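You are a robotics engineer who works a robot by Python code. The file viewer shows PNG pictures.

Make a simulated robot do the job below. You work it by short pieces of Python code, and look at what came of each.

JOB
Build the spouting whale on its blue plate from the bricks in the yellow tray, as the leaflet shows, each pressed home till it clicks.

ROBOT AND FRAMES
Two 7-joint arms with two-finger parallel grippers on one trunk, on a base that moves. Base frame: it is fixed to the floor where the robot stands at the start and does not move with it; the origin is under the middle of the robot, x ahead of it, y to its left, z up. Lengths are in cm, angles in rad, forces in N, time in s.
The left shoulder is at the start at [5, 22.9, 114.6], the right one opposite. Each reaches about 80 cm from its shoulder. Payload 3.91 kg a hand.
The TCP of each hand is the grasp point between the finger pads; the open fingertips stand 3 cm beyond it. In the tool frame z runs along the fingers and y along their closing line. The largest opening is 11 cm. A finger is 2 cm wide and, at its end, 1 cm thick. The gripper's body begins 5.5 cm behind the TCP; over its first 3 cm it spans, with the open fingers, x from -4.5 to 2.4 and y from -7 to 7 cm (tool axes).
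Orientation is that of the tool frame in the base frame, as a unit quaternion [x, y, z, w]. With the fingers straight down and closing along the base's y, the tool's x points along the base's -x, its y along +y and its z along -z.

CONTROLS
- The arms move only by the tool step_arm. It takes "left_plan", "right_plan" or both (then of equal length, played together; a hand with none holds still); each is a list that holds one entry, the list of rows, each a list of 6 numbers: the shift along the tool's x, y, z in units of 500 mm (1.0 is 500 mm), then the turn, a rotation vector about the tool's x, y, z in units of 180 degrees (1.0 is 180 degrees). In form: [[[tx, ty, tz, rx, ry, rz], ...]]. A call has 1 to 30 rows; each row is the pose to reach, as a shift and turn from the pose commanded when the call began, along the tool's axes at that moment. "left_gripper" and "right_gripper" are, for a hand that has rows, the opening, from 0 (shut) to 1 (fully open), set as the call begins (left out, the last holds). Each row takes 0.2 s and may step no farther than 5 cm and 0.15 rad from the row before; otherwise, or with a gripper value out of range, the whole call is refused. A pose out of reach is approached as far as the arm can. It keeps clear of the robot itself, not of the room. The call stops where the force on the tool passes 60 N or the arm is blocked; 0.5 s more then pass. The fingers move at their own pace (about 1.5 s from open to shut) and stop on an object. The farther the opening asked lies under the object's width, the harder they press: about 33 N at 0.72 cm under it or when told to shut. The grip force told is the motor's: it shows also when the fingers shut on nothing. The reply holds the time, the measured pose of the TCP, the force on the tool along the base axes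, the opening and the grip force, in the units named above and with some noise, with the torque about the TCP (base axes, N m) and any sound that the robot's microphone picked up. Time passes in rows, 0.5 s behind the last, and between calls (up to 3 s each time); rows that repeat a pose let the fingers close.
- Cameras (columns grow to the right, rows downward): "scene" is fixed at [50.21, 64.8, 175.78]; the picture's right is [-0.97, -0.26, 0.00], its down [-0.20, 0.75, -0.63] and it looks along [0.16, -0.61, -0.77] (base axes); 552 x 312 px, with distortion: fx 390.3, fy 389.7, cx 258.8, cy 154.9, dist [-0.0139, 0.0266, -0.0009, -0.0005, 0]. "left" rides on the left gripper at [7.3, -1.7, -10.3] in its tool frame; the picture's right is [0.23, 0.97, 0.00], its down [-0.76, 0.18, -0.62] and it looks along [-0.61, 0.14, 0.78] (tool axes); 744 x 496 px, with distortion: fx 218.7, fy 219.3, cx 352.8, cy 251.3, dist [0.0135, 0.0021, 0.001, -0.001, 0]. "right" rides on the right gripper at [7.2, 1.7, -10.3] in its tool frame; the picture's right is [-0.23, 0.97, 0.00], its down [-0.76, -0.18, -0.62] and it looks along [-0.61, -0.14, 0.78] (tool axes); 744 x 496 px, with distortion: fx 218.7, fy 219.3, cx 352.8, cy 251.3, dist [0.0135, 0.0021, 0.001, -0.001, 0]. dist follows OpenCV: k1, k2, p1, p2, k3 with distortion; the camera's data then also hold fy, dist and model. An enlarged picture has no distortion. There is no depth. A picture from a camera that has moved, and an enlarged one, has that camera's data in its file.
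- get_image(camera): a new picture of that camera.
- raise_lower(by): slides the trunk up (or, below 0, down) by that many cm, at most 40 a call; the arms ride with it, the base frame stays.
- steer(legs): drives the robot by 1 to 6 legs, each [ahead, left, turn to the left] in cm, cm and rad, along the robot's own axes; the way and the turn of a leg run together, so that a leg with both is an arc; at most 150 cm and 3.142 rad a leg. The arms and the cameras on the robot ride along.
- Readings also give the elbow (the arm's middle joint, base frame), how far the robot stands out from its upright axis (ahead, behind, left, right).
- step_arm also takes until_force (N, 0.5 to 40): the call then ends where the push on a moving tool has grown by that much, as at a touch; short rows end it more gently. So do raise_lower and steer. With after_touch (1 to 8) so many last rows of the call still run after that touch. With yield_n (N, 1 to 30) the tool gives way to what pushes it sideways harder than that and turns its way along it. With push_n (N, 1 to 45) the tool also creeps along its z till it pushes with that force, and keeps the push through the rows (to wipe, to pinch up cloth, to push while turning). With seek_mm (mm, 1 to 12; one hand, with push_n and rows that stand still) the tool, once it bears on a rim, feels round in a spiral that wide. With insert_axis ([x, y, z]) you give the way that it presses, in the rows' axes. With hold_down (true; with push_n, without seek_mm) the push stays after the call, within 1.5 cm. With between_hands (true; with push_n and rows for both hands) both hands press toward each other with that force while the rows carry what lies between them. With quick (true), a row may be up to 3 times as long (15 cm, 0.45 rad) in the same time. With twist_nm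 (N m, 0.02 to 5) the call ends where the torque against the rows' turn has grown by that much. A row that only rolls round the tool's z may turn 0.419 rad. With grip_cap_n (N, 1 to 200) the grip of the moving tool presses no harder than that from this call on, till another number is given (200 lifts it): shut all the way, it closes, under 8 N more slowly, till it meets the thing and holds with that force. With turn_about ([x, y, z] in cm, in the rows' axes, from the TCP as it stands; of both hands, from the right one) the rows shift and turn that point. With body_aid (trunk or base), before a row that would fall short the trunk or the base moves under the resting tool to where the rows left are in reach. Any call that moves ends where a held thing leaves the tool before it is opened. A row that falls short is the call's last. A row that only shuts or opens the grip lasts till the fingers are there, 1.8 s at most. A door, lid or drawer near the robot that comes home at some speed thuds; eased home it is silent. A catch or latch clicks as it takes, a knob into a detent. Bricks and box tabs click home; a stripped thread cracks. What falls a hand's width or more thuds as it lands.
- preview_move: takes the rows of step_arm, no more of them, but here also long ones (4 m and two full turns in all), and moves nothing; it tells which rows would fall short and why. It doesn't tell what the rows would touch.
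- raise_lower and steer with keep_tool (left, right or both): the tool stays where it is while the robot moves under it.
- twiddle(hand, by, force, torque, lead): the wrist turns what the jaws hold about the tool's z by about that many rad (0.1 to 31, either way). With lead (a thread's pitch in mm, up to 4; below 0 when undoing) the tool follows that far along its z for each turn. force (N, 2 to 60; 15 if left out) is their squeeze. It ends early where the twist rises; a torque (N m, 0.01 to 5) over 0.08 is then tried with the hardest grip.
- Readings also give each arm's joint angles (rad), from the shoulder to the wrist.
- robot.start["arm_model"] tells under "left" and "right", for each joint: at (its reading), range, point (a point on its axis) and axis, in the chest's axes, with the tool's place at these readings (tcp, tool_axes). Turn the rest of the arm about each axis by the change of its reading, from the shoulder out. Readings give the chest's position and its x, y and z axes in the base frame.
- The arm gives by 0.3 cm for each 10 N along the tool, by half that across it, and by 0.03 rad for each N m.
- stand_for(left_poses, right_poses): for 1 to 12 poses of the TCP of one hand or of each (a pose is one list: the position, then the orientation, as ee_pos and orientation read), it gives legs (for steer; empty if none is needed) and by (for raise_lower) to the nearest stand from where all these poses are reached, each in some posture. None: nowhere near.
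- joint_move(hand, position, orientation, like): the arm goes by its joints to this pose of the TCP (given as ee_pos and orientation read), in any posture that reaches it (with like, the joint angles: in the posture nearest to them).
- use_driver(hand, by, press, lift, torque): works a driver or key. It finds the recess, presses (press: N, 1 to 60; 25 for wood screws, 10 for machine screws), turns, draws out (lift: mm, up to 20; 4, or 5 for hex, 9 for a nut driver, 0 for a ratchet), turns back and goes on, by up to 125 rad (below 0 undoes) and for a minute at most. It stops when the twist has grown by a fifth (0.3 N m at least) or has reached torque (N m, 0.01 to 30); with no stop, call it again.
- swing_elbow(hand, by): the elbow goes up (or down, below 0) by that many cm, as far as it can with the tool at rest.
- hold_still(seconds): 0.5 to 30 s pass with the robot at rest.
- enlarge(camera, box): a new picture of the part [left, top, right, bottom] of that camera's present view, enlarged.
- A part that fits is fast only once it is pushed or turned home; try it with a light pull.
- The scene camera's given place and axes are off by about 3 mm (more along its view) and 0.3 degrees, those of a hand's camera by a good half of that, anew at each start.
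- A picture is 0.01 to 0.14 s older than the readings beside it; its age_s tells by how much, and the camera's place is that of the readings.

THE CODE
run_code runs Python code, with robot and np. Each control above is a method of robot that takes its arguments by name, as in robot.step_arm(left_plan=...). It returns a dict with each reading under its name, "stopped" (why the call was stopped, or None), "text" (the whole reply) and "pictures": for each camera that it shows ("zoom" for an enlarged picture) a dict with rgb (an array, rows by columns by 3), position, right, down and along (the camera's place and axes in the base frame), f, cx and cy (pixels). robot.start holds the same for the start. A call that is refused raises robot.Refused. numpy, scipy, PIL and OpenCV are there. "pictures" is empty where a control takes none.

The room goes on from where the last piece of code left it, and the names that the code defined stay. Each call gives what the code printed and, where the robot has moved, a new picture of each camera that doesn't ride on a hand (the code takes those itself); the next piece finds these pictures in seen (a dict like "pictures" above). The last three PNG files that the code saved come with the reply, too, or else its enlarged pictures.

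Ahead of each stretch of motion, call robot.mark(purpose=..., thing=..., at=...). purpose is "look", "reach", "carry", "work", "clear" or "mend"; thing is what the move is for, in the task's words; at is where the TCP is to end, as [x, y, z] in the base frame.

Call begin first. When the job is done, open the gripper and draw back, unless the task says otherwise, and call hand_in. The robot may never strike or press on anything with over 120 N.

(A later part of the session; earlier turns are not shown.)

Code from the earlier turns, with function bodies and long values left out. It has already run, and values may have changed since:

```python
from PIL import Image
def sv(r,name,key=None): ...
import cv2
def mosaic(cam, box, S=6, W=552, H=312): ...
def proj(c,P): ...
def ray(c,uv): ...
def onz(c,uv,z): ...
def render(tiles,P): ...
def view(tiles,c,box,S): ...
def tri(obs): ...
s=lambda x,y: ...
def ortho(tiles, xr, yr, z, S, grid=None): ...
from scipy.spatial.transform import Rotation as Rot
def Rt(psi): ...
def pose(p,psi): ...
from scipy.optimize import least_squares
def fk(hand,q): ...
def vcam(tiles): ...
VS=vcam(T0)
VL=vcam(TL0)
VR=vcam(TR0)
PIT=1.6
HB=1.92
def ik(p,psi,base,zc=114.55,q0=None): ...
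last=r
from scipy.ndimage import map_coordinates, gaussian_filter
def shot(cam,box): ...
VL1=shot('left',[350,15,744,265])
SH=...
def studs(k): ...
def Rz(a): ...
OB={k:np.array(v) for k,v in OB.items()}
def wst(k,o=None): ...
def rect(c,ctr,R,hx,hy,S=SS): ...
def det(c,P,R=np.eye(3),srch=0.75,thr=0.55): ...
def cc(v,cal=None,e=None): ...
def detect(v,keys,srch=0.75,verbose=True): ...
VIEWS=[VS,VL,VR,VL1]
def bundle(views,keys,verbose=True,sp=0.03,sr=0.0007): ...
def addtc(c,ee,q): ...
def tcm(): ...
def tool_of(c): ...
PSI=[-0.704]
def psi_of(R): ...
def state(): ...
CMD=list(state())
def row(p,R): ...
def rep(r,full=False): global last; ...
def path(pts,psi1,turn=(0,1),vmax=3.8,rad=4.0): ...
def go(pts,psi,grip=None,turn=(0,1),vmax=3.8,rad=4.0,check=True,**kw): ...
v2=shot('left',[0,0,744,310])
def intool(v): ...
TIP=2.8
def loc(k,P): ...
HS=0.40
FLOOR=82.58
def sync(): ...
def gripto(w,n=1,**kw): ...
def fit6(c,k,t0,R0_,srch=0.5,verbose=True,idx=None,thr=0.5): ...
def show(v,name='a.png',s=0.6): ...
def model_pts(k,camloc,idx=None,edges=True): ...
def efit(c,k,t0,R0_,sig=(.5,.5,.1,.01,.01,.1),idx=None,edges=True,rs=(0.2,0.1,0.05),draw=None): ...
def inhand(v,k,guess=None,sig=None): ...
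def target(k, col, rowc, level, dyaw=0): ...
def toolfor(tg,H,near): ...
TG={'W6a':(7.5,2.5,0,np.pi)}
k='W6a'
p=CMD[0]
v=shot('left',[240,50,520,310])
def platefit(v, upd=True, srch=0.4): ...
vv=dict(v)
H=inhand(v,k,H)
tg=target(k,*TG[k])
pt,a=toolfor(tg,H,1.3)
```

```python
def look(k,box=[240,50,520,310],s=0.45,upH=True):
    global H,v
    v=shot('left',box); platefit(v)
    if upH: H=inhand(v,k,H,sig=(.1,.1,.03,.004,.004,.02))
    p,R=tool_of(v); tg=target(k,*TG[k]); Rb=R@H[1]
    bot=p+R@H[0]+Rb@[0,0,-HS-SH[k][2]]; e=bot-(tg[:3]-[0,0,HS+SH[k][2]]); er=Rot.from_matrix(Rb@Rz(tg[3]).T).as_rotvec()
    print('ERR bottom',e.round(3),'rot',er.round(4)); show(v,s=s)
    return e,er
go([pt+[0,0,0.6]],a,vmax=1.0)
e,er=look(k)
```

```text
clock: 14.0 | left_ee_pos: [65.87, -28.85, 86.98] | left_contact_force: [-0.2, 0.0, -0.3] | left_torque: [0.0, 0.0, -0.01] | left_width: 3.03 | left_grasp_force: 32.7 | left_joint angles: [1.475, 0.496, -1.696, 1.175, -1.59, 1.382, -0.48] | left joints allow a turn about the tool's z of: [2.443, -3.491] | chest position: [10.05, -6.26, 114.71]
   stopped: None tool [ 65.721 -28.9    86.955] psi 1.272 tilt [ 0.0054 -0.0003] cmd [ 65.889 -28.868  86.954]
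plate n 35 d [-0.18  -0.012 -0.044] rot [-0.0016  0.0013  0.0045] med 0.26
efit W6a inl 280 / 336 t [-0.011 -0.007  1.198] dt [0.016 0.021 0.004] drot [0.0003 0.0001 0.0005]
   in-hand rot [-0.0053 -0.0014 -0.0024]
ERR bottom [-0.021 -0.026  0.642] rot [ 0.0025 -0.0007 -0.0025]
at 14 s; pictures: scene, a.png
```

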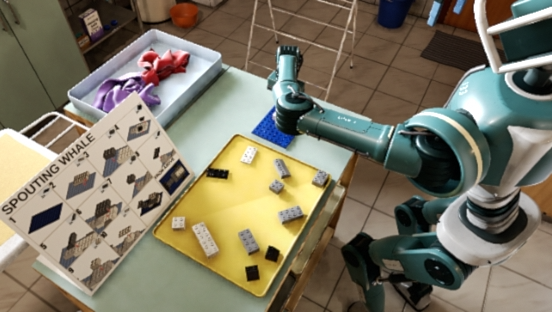

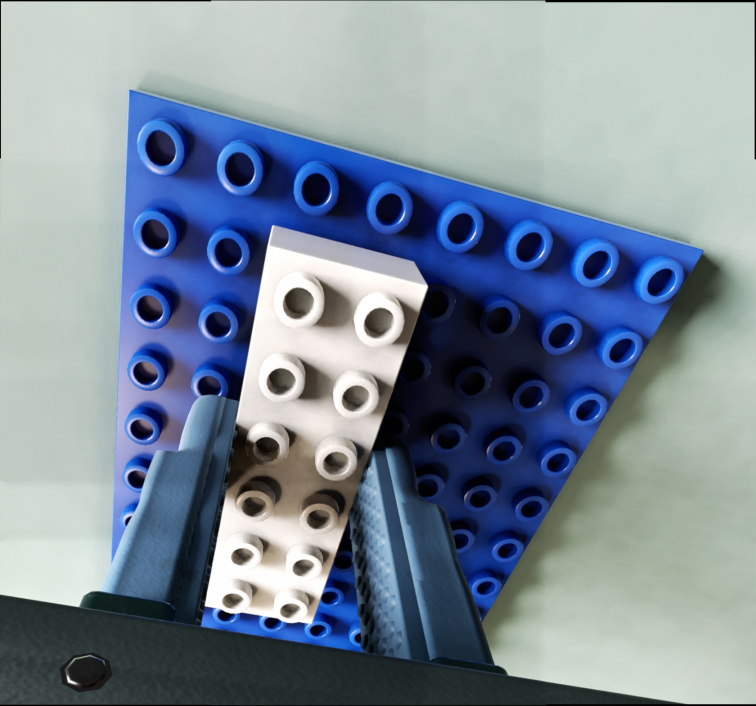

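```python
def rel(d,n=1,dpsi=0,hold=0,grip=None,**kw):
    # shift d in base axes, in n even rows
    d=np.array(d,float); rows=[row(CMD[0]+d*(i+1)/n,Rz(dpsi*(i+1)/n)@CMD[1]) for i in range(n)]; rows+=[rows[-1]]*hold
    if grip is not None: kw['left_gripper']=float(min(1,grip/11.))
    r=robot.step_arm(left_plan=[rows],**kw)
    if r['stopped'] or 'push_n' in kw: CMD[0]=np.r_[CMD[0][:2]+d[:2],r['left_ee_pos'][2]]
    else: CMD[0]=CMD[0]+d
    CMD[1]=Rz(dpsi)@CMD[1]
    rep(r); return r
robot.mark(purpose='work',thing='press the first white 2x6 brick home',at=list(pt))
r=rel([0,0,-0.7],7,until_force=3)
e,er=look(k)
```

```text
clock: 15.7 | left_ee_pos: [65.82, -28.9, 86.69] | left_contact_force: [0.4, -0.3, 0.2] | left_torque: [-0.07, 0.02, 0.0] | left_width: 3.03 | left_grasp_force: 33.0 | left_joint angles: [1.47, 0.496, -1.696, 1.173, -1.592, 1.377, -0.48] | left joints allow a turn about the tool's z of: [2.443, -3.491] | chest position: [10.04, -6.26, 114.7] | stopped in row 6 (left hand): the force on the tool changed by as much as was asked; the commanded pose now lies on the row's line, as far along as the tool got
   stopped: stopped in row 6 (left hand): the force on the tool changed by as much as was asked; the commanded pose now lies on the row's line, as far along as the tool got tool [ 65.886 -28.711  86.663] psi 1.2711 tilt [ 0.0043 -0.0001] cmd [ 65.889 -28.868  86.69 ]
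plate n 34 d [ 0.175  0.195 -0.009] rot [-0.0005  0.0017 -0.0039] med 0.22
efit W6a inl 280 / 336 t [-0.04  -0.008  1.203] dt [-0.029 -0.001  0.005] drot [0.0001 0.0002 0.0001]
   in-hand rot [-0.0054 -0.0011 -0.0025]
ERR bottom [-0.011 -0.003  0.354] rot [0.0026 0.0006 0.0006]
at 16 s; pictures: scene, a.png
```

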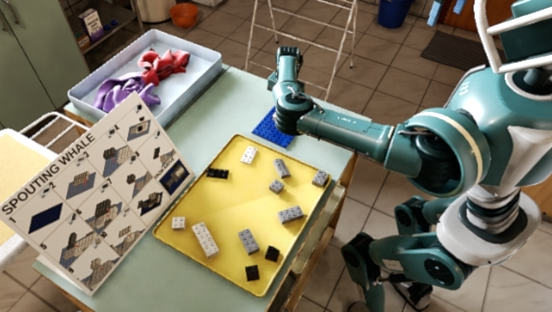

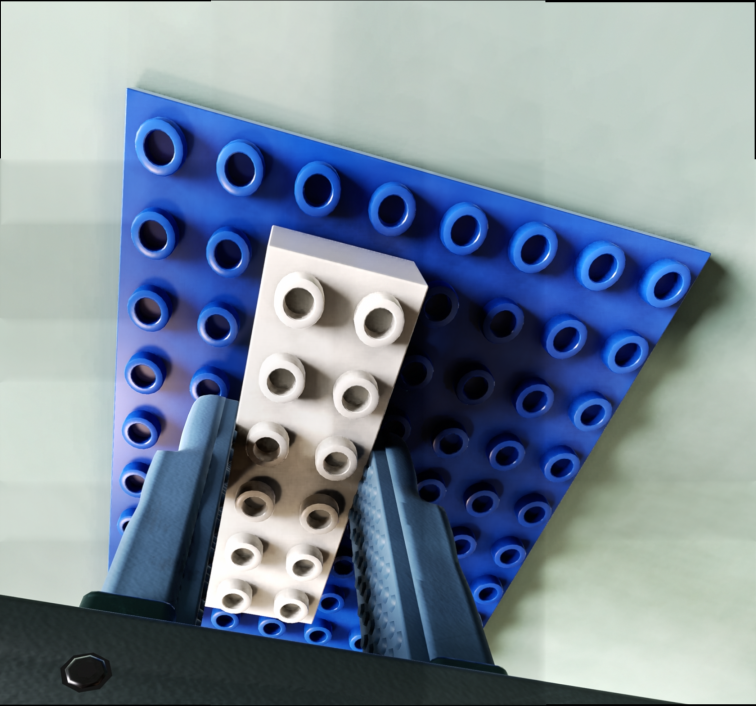

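```python
r=rel([0,0,0],6,push_n=30)
e,er=look(k)
```

```text
clock: 17.0 | left_ee_pos: [65.7, -28.89, 86.74] | left_contact_force: [-1.3, 5.4, 29.9] | left_mean force: [-0.86, 3.14, 20.39] | left_torque: [0.23, 0.06, -0.04] | left_width: 3.03 | left_grasp_force: 33.2 | left_joint angles: [1.464, 0.49, -1.695, 1.164, -1.597, 1.37, -0.483] | left joints allow a turn about the tool's z of: [2.443, -3.491] | chest position: [9.64, -6.15, 114.63]
   stopped: None tool [ 65.857 -28.897  86.64 ] psi 1.2702 tilt [ 0.0104 -0.0027] cmd [ 65.889 -28.868  86.74 ]
plate n 34 d [ 0.013 -0.192  0.044] rot [ 0.001   0.0018 -0.001 ] med 0.24
efit W6a inl 282 / 336 t [-0.045 -0.026  1.215] dt [-0.005 -0.018  0.012] drot [ 0.     -0.0002  0.0001]
   in-hand rot [-0.0054 -0.0013 -0.0026]
ERR bottom [-0.009 -0.005  0.277] rot [ 0.0001 -0.0056  0.0007]
at 17 s; pictures: scene, a.png
```

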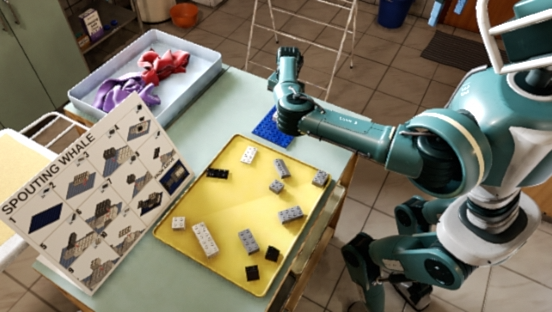

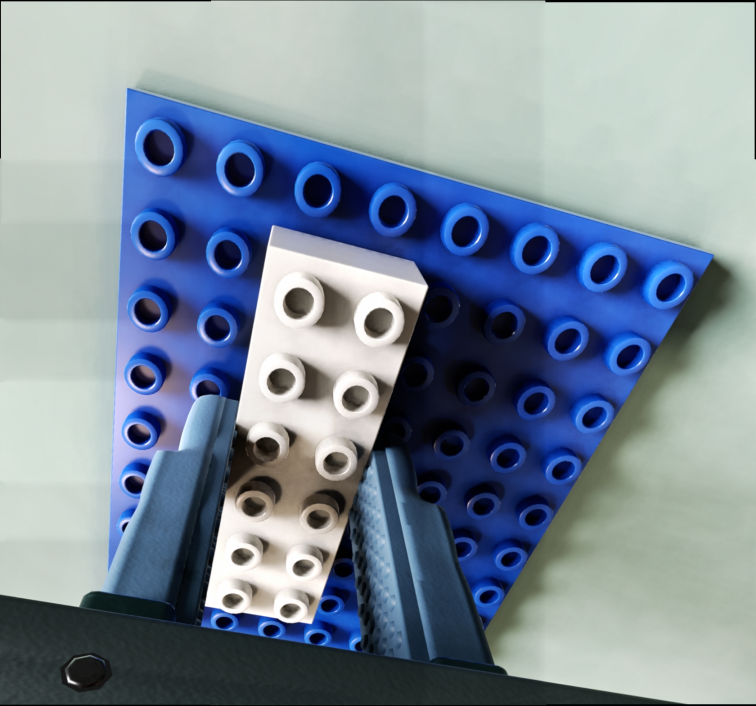

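```python
r=rel([0,0,0],6,push_n=45)
e,er=look(k)
```

```text
clock: 18.5 | left_ee_pos: [65.79, -29.02, 86.15] | left_contact_force: [-4.4, 8.4, 44.5] | left_mean force: [-2.85, 7.16, 38.96] | left_torque: [0.32, 0.34, -0.05] | left_width: 3.06 | left_grasp_force: 33.0 | left_joint angles: [1.45, 0.483, -1.693, 1.143, -1.597, 1.361, -0.497] | left joints allow a turn about the tool's z of: [2.443, -3.491] | chest position: [9.62, -6.06, 114.55] | heard: click
   stopped: None tool [ 65.702 -28.892  86.165] psi 1.2695 tilt [ 0.0076 -0.0058] cmd [ 65.889 -28.868  86.15 ]
plate n 34 d [-0.168  0.049  0.03 ] rot [ 0.0009  0.0009 -0.0002] med 0.29
efit W6a inl 282 / 336 t [-0.102 -0.012  1.007] dt [-0.057  0.014 -0.208] drot [ 0.0018 -0.0034 -0.0001]
   in-hand rot [-0.0072 -0.0048 -0.0025]
ERR bottom [-0.005  0.009 -0.022] rot [ 0.0009 -0.0021  0.0002]
at 19 s; pictures: scene, a.png
```

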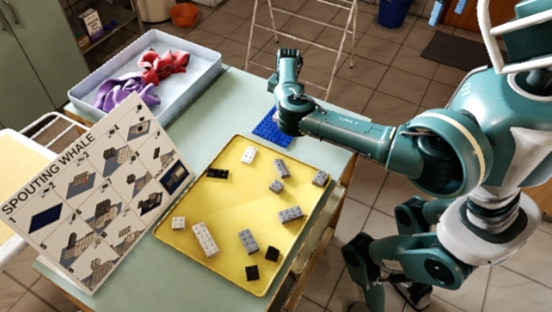

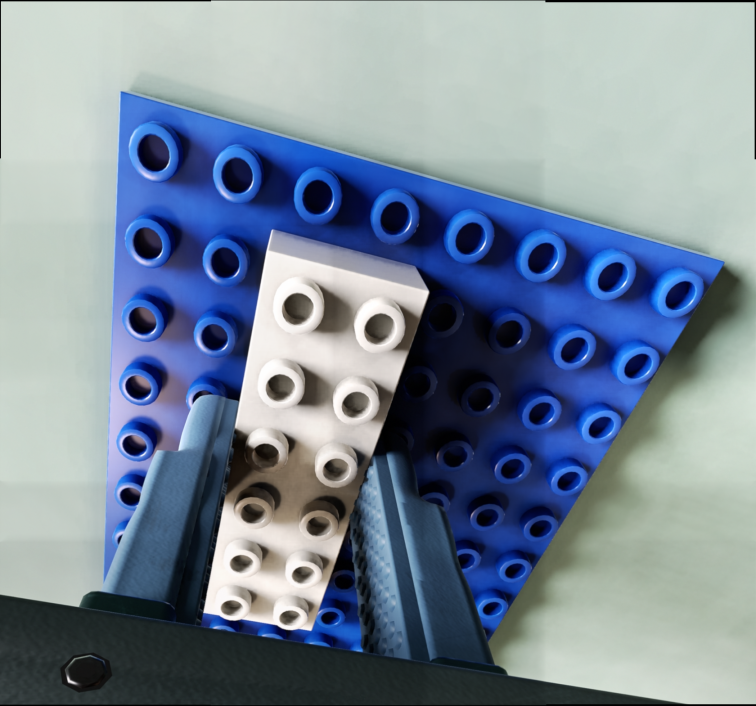

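```python
r=robot.hold_still(seconds=0.5); rep(r)
```

```text
clock: 19.0 | left_ee_pos: [65.79, -29.02, 86.14] | left_contact_force: [-4.5, 9.1, 43.7] | left_mean force: [-4.31, 8.83, 44.79] | left_torque: [0.27, 0.32, -0.03] | left_width: 3.07 | left_grasp_force: 32.8 | left_joint angles: [1.45, 0.483, -1.693, 1.143, -1.597, 1.361, -0.497] | chest position: [9.63, -6.06, 114.54]
   stopped: None tool [ 65.709 -28.904  86.163] psi 1.2695 tilt [ 0.0074 -0.0059] cmd [ 65.889 -28.868  86.15 ]
at 19 s; pictures: scene
```

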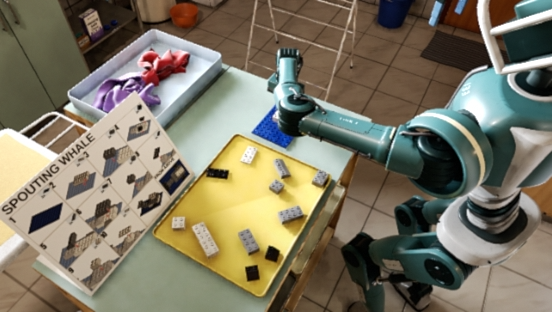

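```python
robot.mark(purpose='clear',thing='first white 2x6 brick',at=[65.9,-28.9,92])
r=rel([0,0,0.5],1)
```

```text
clock: 19.5 | left_ee_pos: [65.79, -29.03, 86.14] | left_contact_force: [-4.8, 8.0, 35.1] | left_torque: [0.16, 0.21, -0.03] | left_width: 3.07 | left_grasp_force: 33.3 | left_joint angles: [1.454, 0.487, -1.693, 1.15, -1.597, 1.363, -0.494] | left joints allow a turn about the tool's z of: [2.443, -3.491] | chest position: [9.72, -6.05, 114.61]
   stopped: None tool [ 65.724 -28.923  86.161] psi 1.2695 tilt [ 0.0074 -0.006 ] cmd [ 65.889 -28.868  86.65 ]
at 19 s; pictures: scene
```

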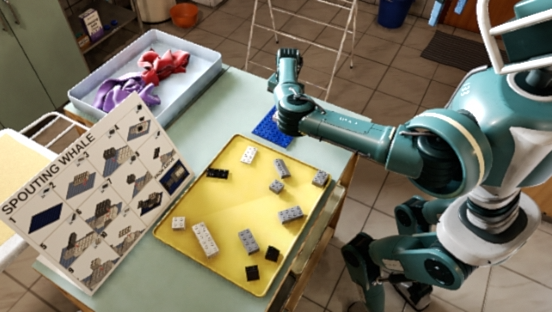

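```python
r=rel([0,0,1.5],2)
```

```text
clock: 20.1 | left_ee_pos: [65.79, -29.03, 86.14] | left_contact_force: [0.0, 0.2, 8.8] | left_torque: [-0.03, 0.08, -0.03] | left_width: 3.07 | left_grasp_force: 33.3 | left_joint angles: [1.457, 0.494, -1.693, 1.169, -1.6, 1.363, -0.482] | left joints allow a turn about the tool's z of: [2.443, -3.491] | chest position: [10.02, -6.3, 114.61]
   stopped: None tool [ 65.729 -28.932  86.159] psi 1.2695 tilt [ 0.0074 -0.0061] cmd [ 65.889 -28.868  88.15 ]
at 20 s; pictures: scene
```

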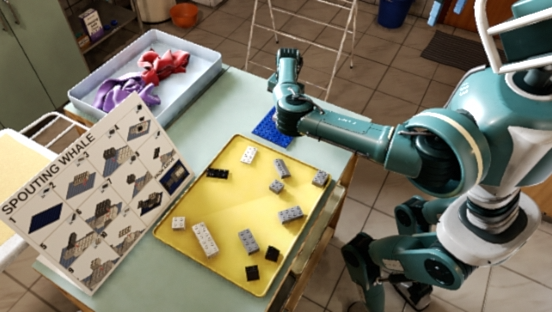

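```python
KZ=18.
def go(pts,psi,grip=None,turn=(0,1),vmax=3.8,rad=4.0,check=True,pre=None,**kw):
    c0=CMD[0].copy(); prer=[]
    if pre:
        prer=[row(c0+[0,0,d],CMD[1]) for d in pre]; CMD[0]=c0+[0,0,pre[-1]]
    W=path(pts,psi,turn,vmax,rad); CMD[0]=c0; rows=prer+[row(p,Rt(a)) for p,a in W]
    assert len(rows)<=30,len(rows)
    if check and len(rows)>8:
        pv=robot.preview_move(left_plan=[rows])
        if check=='only': print(len(rows),pv['text']); return pv
        assert pv['text'].startswith('every row is in reach'),pv['text']
    if grip is not None: kw['left_gripper']=float(min(1,grip/11.))
    r=robot.step_arm(left_plan=[rows],**kw); PSI[0]=psi
    if r['stopped']: CMD[:]=[np.array(r['left_ee_pos']),Rot.from_quat(r['left_orientation']).as_matrix()]
    else: CMD[:]=[W[-1][0],Rt(psi)]
    rep(r); assert not r['stopped']; return r
def rep(r,full=False):
    global last; last=r
    p,R=state(); Rq=Rot.from_quat(r['left_orientation']).as_matrix()
    skip=('right_','trunk','robot x','stands','chest','left_elbow','left_orient','left joints allow')
    print(' | '.join(l.replace('left_','') for l in r['text'].split('\n') if full or not l.startswith(skip)))
    print('   cam-tool',p.round(2),'psi',round(psi_of(R),4),round(psi_of(Rq),4),'tilt',R[:2,2].round(4),Rq[:2,2].round(4),'cmd',np.round(CMD[0],2),round(psi_of(CMD[1]),4))
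CMD[0]=np.array([65.82,-28.92,86.15-8.8/KZ]); CMD[1]=Rot.from_rotvec([0,-0.005,0]).as_matrix()@CMD[1]
OB['PL']=np.array([65.3,-25.27,83.22,-1.868])
k='W6b'; o=OB[k]; g_=np.array([o[0],o[1],FLOOR+0.8+TIP])
robot.mark(purpose='reach',thing='second white 2x6 brick',at=list(g_))
go([[65.82,-28.92,92],[g_[0],g_[1],92],g_],o[3]+np.pi/2,grip=11,turn=(0.06,0.85),pre=[0.5,0.55],rad=3)
v=shot('left',[220,130,490,300]); H=inhand(v,k); show({'rgb':v['drawn']})
```

```text
clock: 26.0 | ee_pos: [74.94, 22.78, 86.15] | contact_force: [-0.1, -0.8, 0.1] | torque: [-0.03, 0.04, 0.0] | width: 10.99 | grasp_force: 0.0 | joint angles: [1.48, 1.669, -1.805, 1.382, -1.497, 1.251, 1.196]
   cam-tool [74.88 22.83 86.08] psi 3.9286 3.9275 tilt [ 0.0031 -0.0024] [ 0.0015 -0.0037] cmd [75.2  22.6  86.18] 3.9271
efit W6b inl 328 / 336 t [0.059 0.382 1.164] dt [-0.004 -0.003 -0.018] drot [-0.0006 -0.0001 -0.002 ]
   in-hand rot [0.0039 0.0001 0.0035]
at 26 s; pictures: scene, a.png
```

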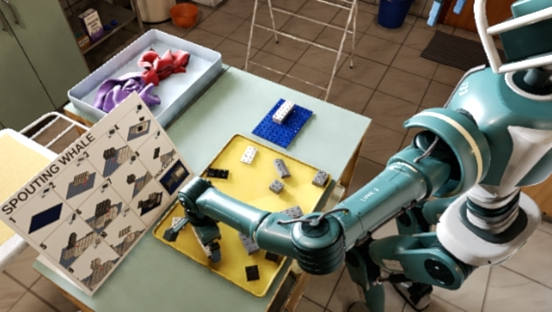

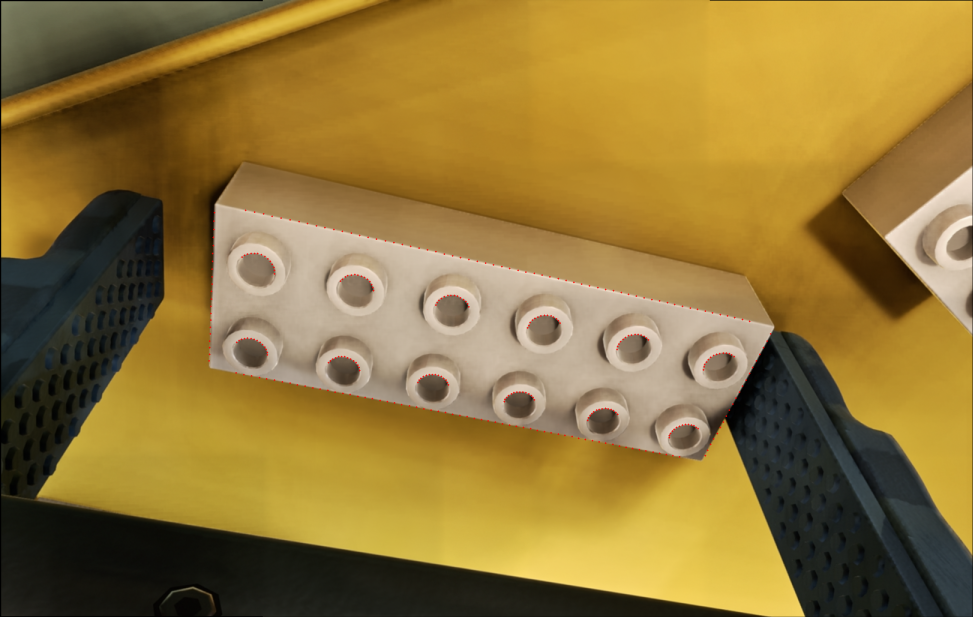

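```python
YC=[0.0045]
def row(p,R):
    return [float(v) for v in np.r_[CMD[1].T@Rz(-YC[0])@(np.array(p)-CMD[0])/50,Rot.from_matrix(CMD[1].T@R).as_rotvec()/np.pi]]
PL0=OB['PL'].copy()
def fixcmd():
    p,R=state(); CMD[0]=0.5*(p+np.array(last['left_ee_pos']))
def grasp(k,w=0):
    global H,v
    gripto(w)
    g0=H[0].copy(); g0[1]=-0.015; v=shot('left',[220,130,490,300]); H=inhand(v,k,(g0,H[1]),sig=(.3,.3,.03,.004,.004,.05)); show({'rgb':v['drawn']},'b.png',0.4)
def carry(k,near,hz=92,above=1.0,side=(0,0,0),via=None,turn=(0.1,0.88)):
    global pt,a
    OB['PL']=PL0.copy(); tg=target(k,*TG[k]); pt,a=toolfor(tg,H,near); assert abs(a-near)<0.2,a
    robot.mark(purpose='carry',thing=NAME[k]+' to its place on the whale',at=list(pt))
    fixcmd(); p=CMD[0]; e=pt+side
    go([[p[0],p[1],hz]]+([list(via)+[hz]] if via else [])+[[e[0],e[1],hz],e+[0,0,above]],a,turn=turn,rad=3)
NAME={'W6b':'second white 2x6 brick','G3':'grey 2x3 brick','KSa':'first black slope brick','KSb':'second black slope brick','GS':'grey 2x4 slope brick','G4a':'grey 2x4 brick','G4b':'grey 2x4 brick','G2':'grey 2x2 brick','KP':'black 2x4 plate','W2':'white 2x2 brick','WP':'white 2x4 plate'}
TG['W6b']=(7.5,4.5,0,np.pi)
FAR=Rz(PL0[3])@[0,1,0]; HEAD=Rz(PL0[3])@[1,0,0]
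grasp(k); assert 9.2<last['left_width']<9.7
carry(k,2.845,above=0.9,side=-0.5*FAR)
e,er=look(k,box=[200,90,560,310])
```

```text
clock: 27.0 | ee_pos: [74.84, 22.7, 85.99] | contact_force: [-0.3, 0.2, -1.1] | mean force: [0.02, -0.04, 0.22] | torque: [0.0, -0.01, 0.0] | width: 9.44 | grasp_force: 32.8 | joint angles: [1.478, 1.667, -1.803, 1.384, -1.497, 1.251, 1.197]
   cam-tool [74.95 22.79 86.08] psi 3.9306 3.9275 tilt [0.002 0.   ] [ 0.0015 -0.0037] cmd [75.2  22.6  86.18] 3.9271
efit W6b inl 301 / 336 t [0.029 0.026 1.145] dt [-0.03   0.041 -0.019] drot [0.0012 0.0008 0.0054]
   in-hand rot [ 0.0032 -0.0011 -0.002 ]
clock: 31.1 | ee_pos: [62.26, -27.72, 87.34] | contact_force: [0.2, 0.0, -0.8] | torque: [0.0, 0.03, -0.01] | width: 9.44 | grasp_force: 32.8 | joint angles: [1.473, 0.567, -1.681, 1.377, -1.621, 1.393, 1.232]
   cam-tool [ 62.38 -27.57  87.27] psi 2.8465 2.8485 tilt [-0.0003 -0.0033] [-0.0026 -0.0037] cmd [ 62.34 -27.68  87.19] 2.8424
plate n 19 d [ 0.044  0.041 -0.038] rot [ 0.0006  0.0017 -0.0027] med 0.2
efit W6b inl 249 / 336 t [0.018 0.03  1.155] dt [-0.011  0.004  0.01 ] drot [-0.001  -0.0002 -0.0002]
   in-hand rot [ 0.0034 -0.0001 -0.0018]
ERR bottom [-0.479  0.208  1.014] rot [ 0.     -0.0006  0.0066]
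at 31 s; pictures: scene, b.png, a.png
```

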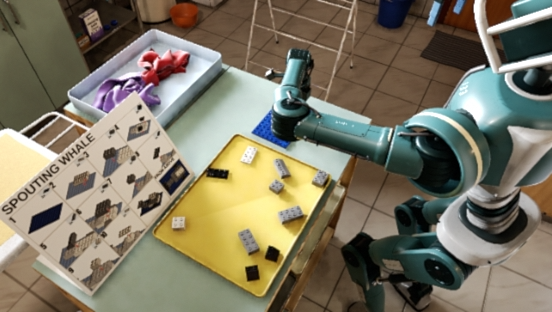

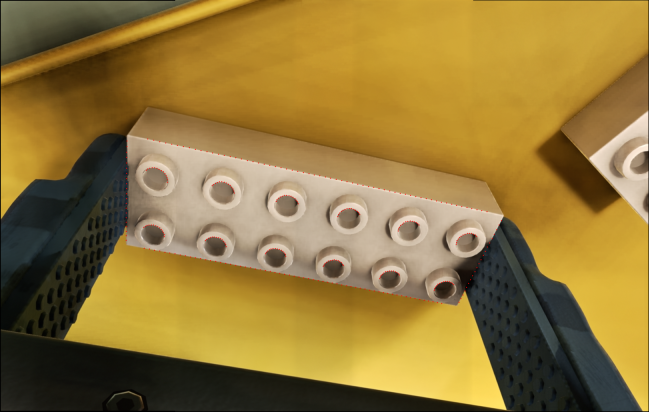

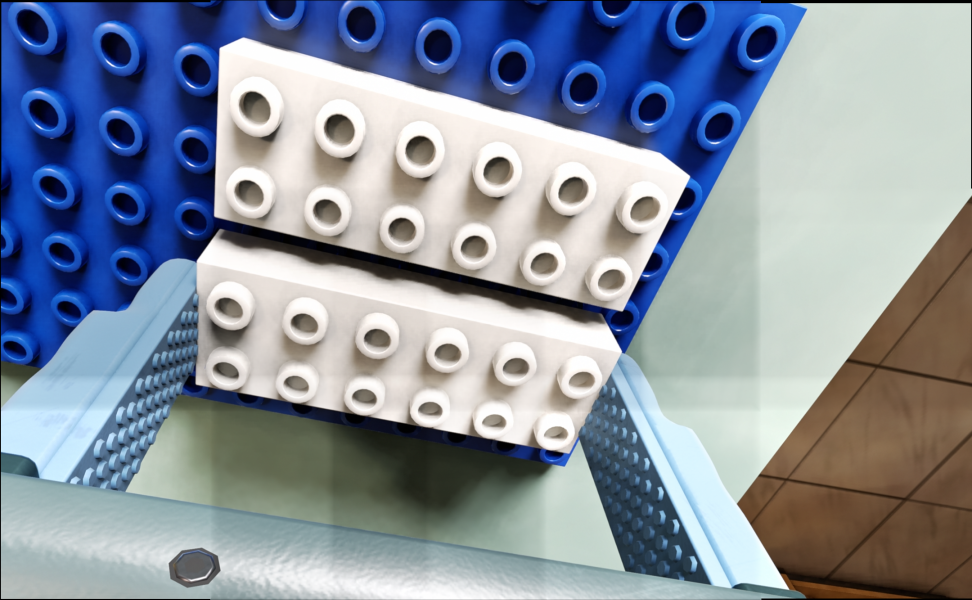

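```python
def align(e,er,z=0.55,extra=(0,0,0),n=2):
    return rel(np.array([-e[0],-e[1],z-e[2]])+extra,n,dpsi=-er[2])
align(e,er,extra=-0.02*FAR)
e,er=look(k,box=[150,50,560,310])
```

```text
clock: 31.8 | ee_pos: [62.82, -27.91, 86.91] | contact_force: [0.9, 0.0, 0.2] | torque: [-0.03, -0.02, 0.01] | width: 9.44 | grasp_force: 33.3 | joint angles: [1.463, 0.553, -1.682, 1.346, -1.623, 1.384, 1.204]
   cam-tool [ 62.84 -27.85  86.71] psi 2.84 2.8386 tilt [ 0.0014 -0.0041] [-0.0006 -0.004 ] cmd [ 62.8  -27.88  86.72] 2.8358
plate n 46 d [ 0.019 -0.022 -0.087] rot [0.0006 0.0007 0.002 ] med 0.41
efit W6b inl 250 / 336 t [0.025 0.027 1.151] dt [ 0.007 -0.003 -0.004] drot [ 0.0003 -0.0005 -0.0005]
   in-hand rot [ 0.004  -0.0004 -0.0013]
ERR bottom [-0.029 -0.047  0.541] rot [-0.0002 -0.0022 -0.0024]
at 32 s; pictures: scene, a.png
```

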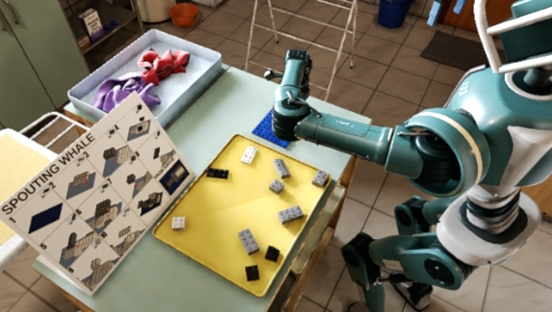

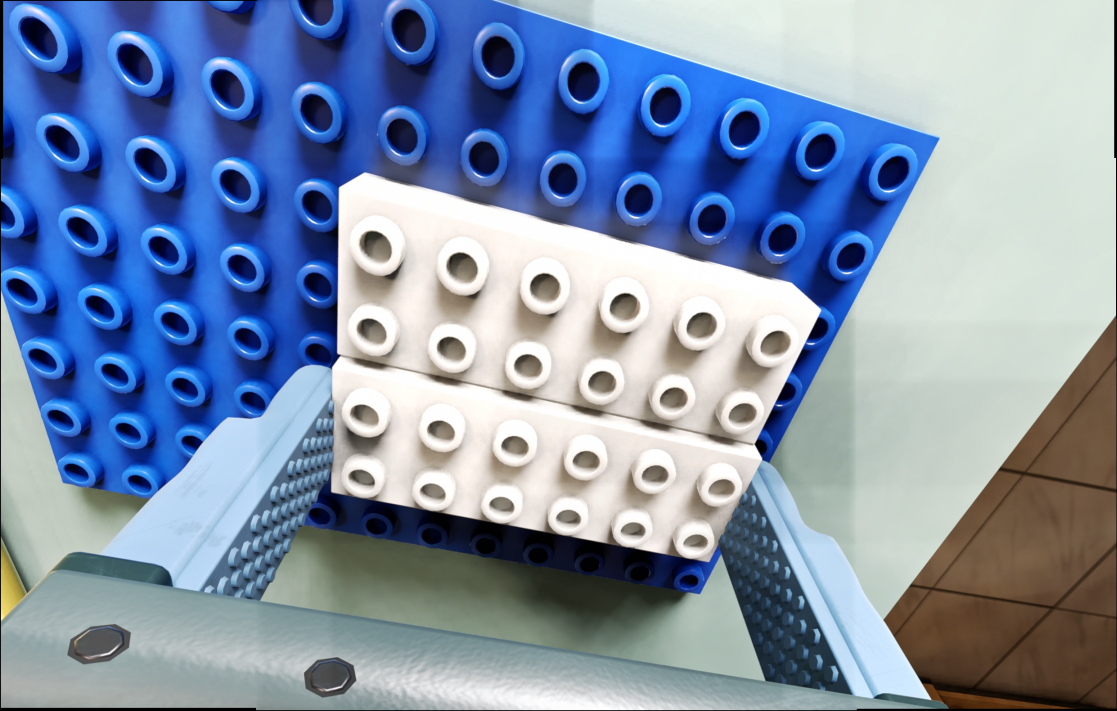

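```python
def press(k,e,er,F,n=7):
    robot.mark(purpose='work',thing='press the '+NAME[k]+' home',at=list(pt))
    rel([-e[0],-e[1],0.3-e[2]],1,dpsi=-0.7*er[2])
    return rel([0,0,0],n,push_n=F)
r=press(k,e,er,44,8)
e,er=look(k,box=[150,50,560,310])
```

```text
clock: 32.4 | ee_pos: [62.92, -27.72, 86.6] | contact_force: [-0.6, 0.5, 2.0] | torque: [0.01, 0.06, 0.02] | width: 9.44 | grasp_force: 33.0 | joint angles: [1.459, 0.555, -1.682, 1.34, -1.623, 1.381, 1.199]
   cam-tool [ 62.85 -27.79  86.52] psi 2.8397 2.8405 tilt [-0.0019 -0.0046] [-0.0003 -0.002 ] cmd [ 62.82 -27.84  86.48] 2.8375
clock: 34.1 | ee_pos: [62.89, -27.85, 86.14] | contact_force: [-3.2, 10.3, 44.2] | mean force: [-2.48, 6.77, 29.31] | torque: [0.48, 0.05, -0.01] | width: 9.45 | grasp_force: 33.0 | joint angles: [1.445, 0.545, -1.684, 1.319, -1.637, 1.372, 1.194] | heard: click
   cam-tool [ 62.98 -27.89  86.23] psi 2.8416 2.8405 tilt [ 0.0088 -0.0036] [ 0.0076 -0.0032] cmd [ 62.82 -27.84  86.14] 2.8375
plate n 43 d [ 0.118 -0.087  0.225] rot [ 0.0005  0.0026 -0.0007] med 0.39
efit W6b inl 319 / 336 t [0.019 0.022 1.015] dt [-0.006 -0.005 -0.136] drot [ 0.0088  0.0029 -0.0004]
   in-hand rot [ 0.001  -0.0092 -0.001 ]
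ERR bottom [-0.01   0.002 -0.022] rot [ 0.0001 -0.0003 -0.0005]
at 34 s; pictures: scene, a.png
```

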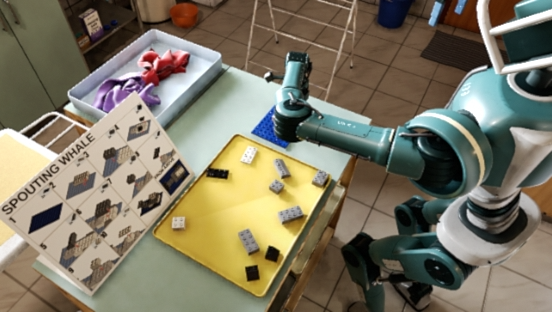

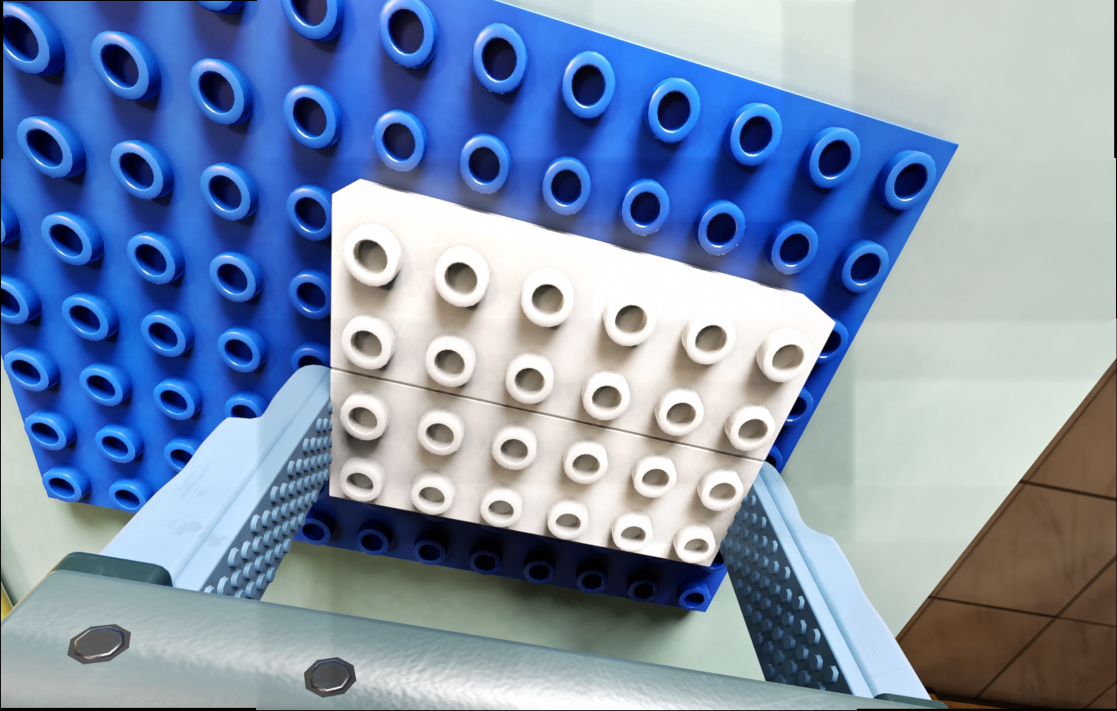

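```python
o=OB['G3']; ims=[]
for vw in (VR,VL,VS,VL1,v2):
    c=cc(vw); ctr=np.r_[o[:2],FLOOR+1.0]; im,xs,ys=rect(c,ctr+Rz(o[3])@[0,2.5,0],Rz(o[3]),1.5,2.5,100); im=im.copy()
    for y in range(0,500,50): cv2.line(im,(0,y),(25,y),(255,0,0),1); cv2.putText(im,'%.1f'%(y/100),(27,y+4),0,0.4,(255,0,0),1)
    ims.append(im); d=Rz(o[3]).T@(c['position']-ctr)-[0,2.7,0]; print((d/d[2]).round(3))
Image.fromarray(np.hstack(ims)).save('a.png')
```

```text
[-0.613  0.197  1.   ]
[0.119 0.401 1.   ]
[0.727 0.165 1.   ]
[-0.614  0.07   1.   ]
[ 0.8   -1.504  1.   ]
at 34 s; pictures: a.png
```

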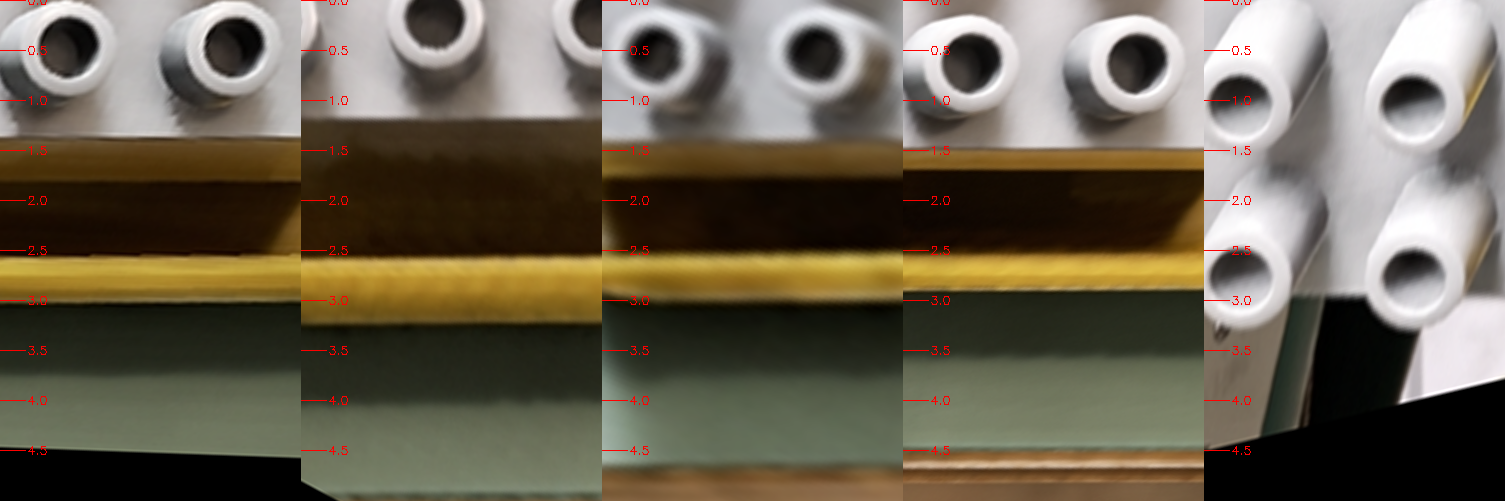

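```python
def ease(k):
    robot.mark(purpose='clear',thing=NAME[k],at=list(pt+[0,0,4]))
    F=last['left_contact_force'][2]
    if F>6: rel([0,0,(F-3)/19.5],2 if F>25 else 1)
    OB['PL']=PL0.copy(); p,a_=toolfor(target(k,*TG[k]),H,PSI[0]); OB[k]=target(k,*TG[k])
    CMD[0]=p-[0,0,max(0,last['left_contact_force'][2])/KZ]
ease(k)
f_=max(0,last['left_contact_force'][2])/KZ
go([CMD[0]+[0,0,3.2]],psi_of(CMD[1]),grip=10.6,pre=[f_])
k='G3'; o=OB[k]; g_=np.array([o[0],o[1],FLOOR+1.4+TIP])
robot.mark(purpose='reach',thing=NAME[k],at=list(g_))
go([[CMD[0][0],CMD[0][1],91],[g_[0],g_[1],91],g_],o[3],grip=4.6,turn=(0.03,0.8),rad=3)
v=shot('left',[220,130,490,300]); H=inhand(v,k,sig=(.3,.3,.15,.004,.004,.05)); show({'rgb':v['drawn']})
```

```text
clock: 34.8 | ee_pos: [62.9, -27.87, 86.14] | contact_force: [-1.2, 1.4, 4.1] | torque: [0.04, -0.25, 0.09] | width: 9.44 | grasp_force: 32.8 | joint angles: [1.452, 0.553, -1.684, 1.34, -1.639, 1.374, 1.206]
   cam-tool [ 62.99 -27.9   86.23] psi 2.8417 2.8405 tilt [ 0.0082 -0.0033] [ 0.0076 -0.0032] cmd [ 62.82 -27.84  88.25] 2.8375
clock: 36.1 | ee_pos: [62.98, -27.83, 89.04] | contact_force: [0.2, 0.5, -0.3] | torque: [0.0, 0.02, -0.02] | width: 10.63 | grasp_force: 0.1 | joint angles: [1.496, 0.562, -1.66, 1.354, -1.604, 1.435, 1.203]
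   cam-tool [ 63.   -27.87  89.02] psi 2.8424 2.8445 tilt [-0.0002  0.0031] [-0.0014  0.0043] cmd [ 62.82 -27.83  89.13] 2.8375
clock: 39.4 | ee_pos: [49.7, -4.49, 86.68] | contact_force: [0.2, 0.0, 0.2] | torque: [0.01, 0.0, -0.01] | width: 4.59 | grasp_force: 0.1 | joint angles: [1.422, 1.314, -1.789, 2.395, -1.866, 1.358, -0.01]
   cam-tool [49.66 -4.54 86.63] psi 1.311 1.3126 tilt [-0.0014  0.0019] [0.0004 0.0028] cmd [49.66 -4.53 86.78] 1.3071
efit G3 inl 166 / 188 t [0.059 0.06  1.81 ] dt [0.067 0.058 0.071] drot [0.0007 0.0027 0.0013]
   in-hand rot [0.0011 0.0042 0.0027]
at 39 s; pictures: scene, a.png
```

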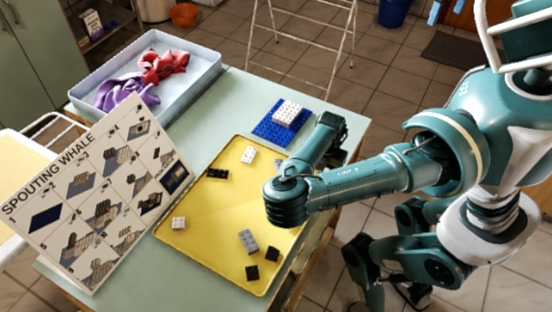

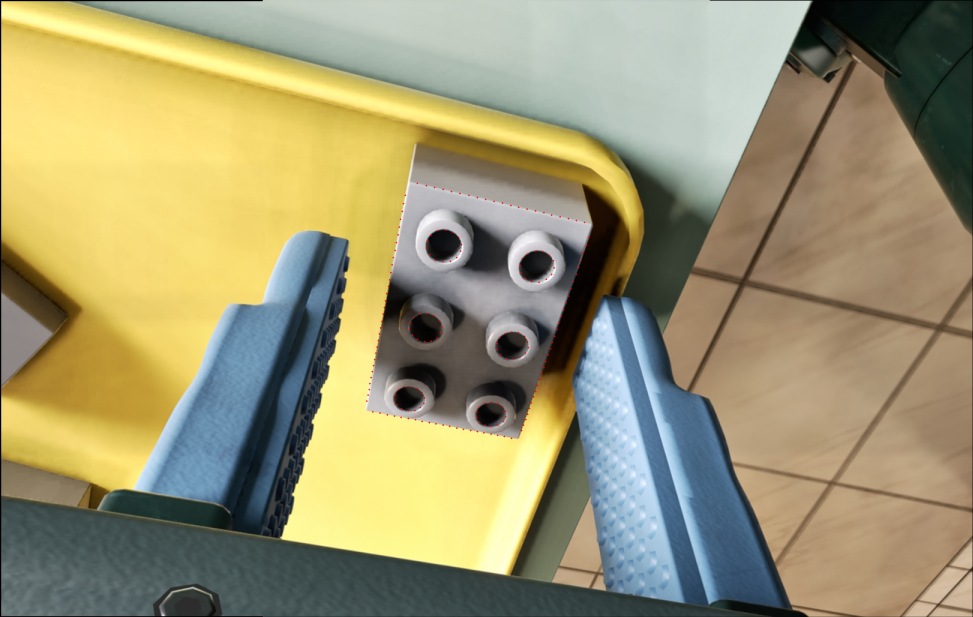

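```python
CMD[1]=Rz(0.0045)@CMD[1]; YC[0]=0
def grasp(k,w=0,dz=0,dxy=(0,0)):
    global H,v
    if dz or any(dxy):
        rel([dxy[0],dxy[1],dz],1,hold=2,grip=w)
        if last['left_grasp_force']<25 and w==0: gripto(w)
    else: gripto(w)
    g0=H[0].copy()-CMD[1].T@[dxy[0],dxy[1],dz]; g0[1]=0; v=shot('left',[220,130,490,300]); H=inhand(v,k,(g0,H[1]),sig=(.3,.3,.06,.004,.004,.05)); show({'rgb':v['drawn']},'b.png',0.4)
TG['G3']=(3,3.5,0,np.pi)
grasp(k,dz=-0.12); assert 2.8<last['left_width']<3.3
carry(k,1.274,hz=91.5,above=0.9,side=-0.5*HEAD,turn=(0.15,0.85))
e,er=look(k,box=[200,50,560,310])
```

```text
clock: 40.1 | ee_pos: [49.66, -4.57, 86.72] | contact_force: [-0.3, -0.1, -0.1] | mean force: [-0.08, 0.22, 0.44] | torque: [0.0, 0.02, 0.03] | width: 3.04 | grasp_force: 33.1 | joint angles: [1.421, 1.314, -1.791, 2.393, -1.869, 1.354, -0.009]
   cam-tool [49.63 -4.58 86.54] psi 1.3111 1.3126 tilt [-0.0018  0.0001] [0.0004 0.0028] cmd [49.66 -4.53 86.66] 1.3116
efit G3 inl 142 / 188 t [0.038 0.014 1.676] dt [-0.022  0.014 -0.014] drot [-0.0003  0.0025  0.006 ]
   in-hand rot [ 0.0014  0.0067 -0.0033]
clock: 42.5 | ee_pos: [66.69, -20.82, 87.58] | contact_force: [-0.2, 0.1, -0.9] | torque: [-0.01, 0.0, 0.02] | width: 3.04 | grasp_force: 33.2 | joint angles: [1.487, 0.761, -1.695, 1.447, -1.609, 1.382, -0.469]
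   cam-tool [ 66.67 -20.98  87.58] psi 1.2731 1.2754 tilt [ 0.0001 -0.0015] [0. 0.] cmd [ 66.64 -20.94  87.72] 1.2703
plate n 38 d [ 0.054 -0.094 -0.038] rot [-0.0012 -0.     -0.0024] med 0.43
efit G3 inl 149 / 188 t [0.039 0.015 1.671] dt [ 0.002  0.001 -0.005] drot [ 0.0009 -0.0014  0.0013]
   in-hand rot [ 0.0005  0.0053 -0.0046]
ERR bottom [0.104 0.509 0.805] rot [-0.0067  0.001   0.0065]
at 42 s; pictures: scene, b.png, a.png
```

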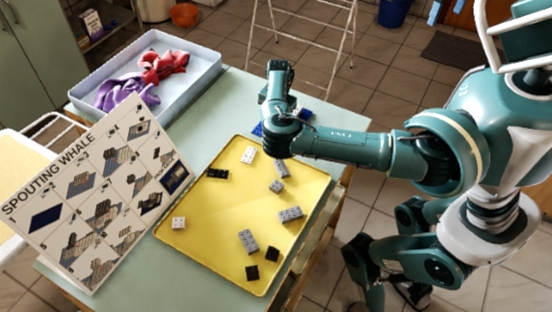

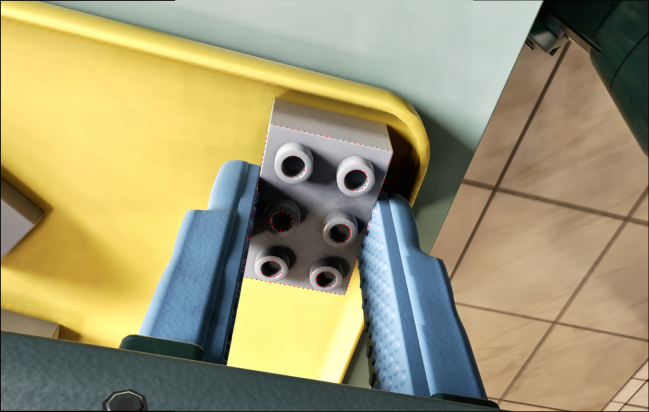

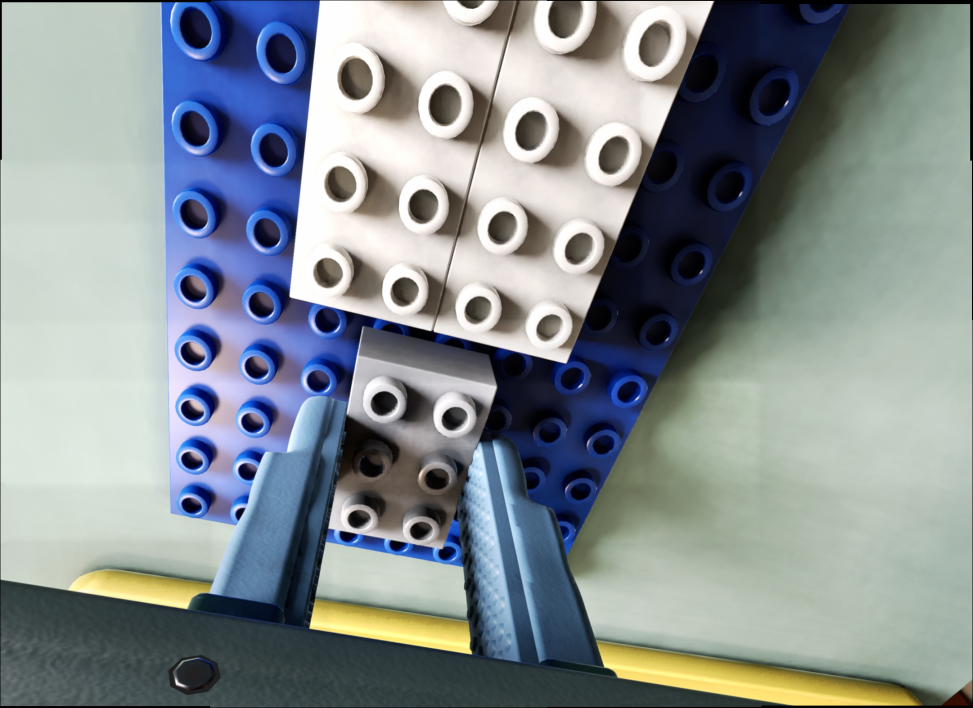

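```python
align(e,er*0.7,extra=-0.02*HEAD)
e,er=look(k,box=[200,50,560,310])
if np.hypot(*e[:2])<0.1 and abs(er[2])<0.012:
    r=press(k,e,er,28,7); e,er=look(k,box=[200,50,560,310])
```

```text
clock: 43.3 | ee_pos: [66.53, -21.38, 87.34] | contact_force: [1.2, -0.5, -0.4] | torque: [-0.02, -0.05, 0.0] | width: 3.04 | grasp_force: 32.8 | joint angles: [1.484, 0.745, -1.695, 1.433, -1.611, 1.379, -0.476]
   cam-tool [ 66.6  -21.47  87.31] psi 1.2649 1.2654 tilt [-0.0001 -0.0018] [0. 0.] cmd [ 66.54 -21.42  87.46] 1.2658
plate n 35 d [ 0.015 -0.027 -0.005] rot [-0.0013  0.0009  0.0004] med 0.36
efit G3 inl 145 / 188 t [0.031 0.016 1.681] dt [-0.008  0.001  0.01 ] drot [ 0.0008  0.0002 -0.0001]
   in-hand rot [-0.0003  0.0055 -0.0045]
ERR bottom [0.018 0.055 0.528] rot [-0.007   0.0021 -0.0022]
clock: 43.7 | ee_pos: [66.69, -21.21, 87.24] | contact_force: [-0.2, 0.7, 0.2] | torque: [0.04, 0.02, 0.04] | width: 3.04 | grasp_force: 33.2 | joint angles: [1.48, 0.744, -1.695, 1.431, -1.613, 1.377, -0.475]
   cam-tool [ 66.56 -21.38  87.22] psi 1.2659 1.267 tilt [ 0.0007 -0.0016] [0. 0.] cmd [ 66.53 -21.48  87.23] 1.2673
clock: 45.3 | ee_pos: [66.67, -21.39, 86.8] | contact_force: [-2.0, 6.1, 29.0] | mean force: [-1.53, 4.62, 20.23] | torque: [0.26, 0.19, -0.01] | width: 3.04 | grasp_force: 32.5 | joint angles: [1.468, 0.737, -1.693, 1.415, -1.618, 1.37, -0.482] | heard: click
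   cam-tool [ 66.58 -21.42  86.89] psi 1.2668 1.2698 tilt [ 0.0007 -0.0037] [ 0.0024 -0.0032] cmd [ 66.53 -21.48  86.8 ] 1.2673
plate n 35 d [0.004 0.13  0.121] rot [-0.0032  0.0009 -0.0012] med 0.4
efit G3 inl 126 / 188 t [0.041 0.014 1.666] dt [ 0.01  -0.001 -0.015] drot [ 0.0018 -0.0014 -0.0002]
   in-hand rot [-0.0021  0.0041 -0.0043]
ERR bottom [-0.007 -0.036  0.009] rot [-0.007   0.0025  0.0007]
at 45 s; pictures: scene, a.png
```

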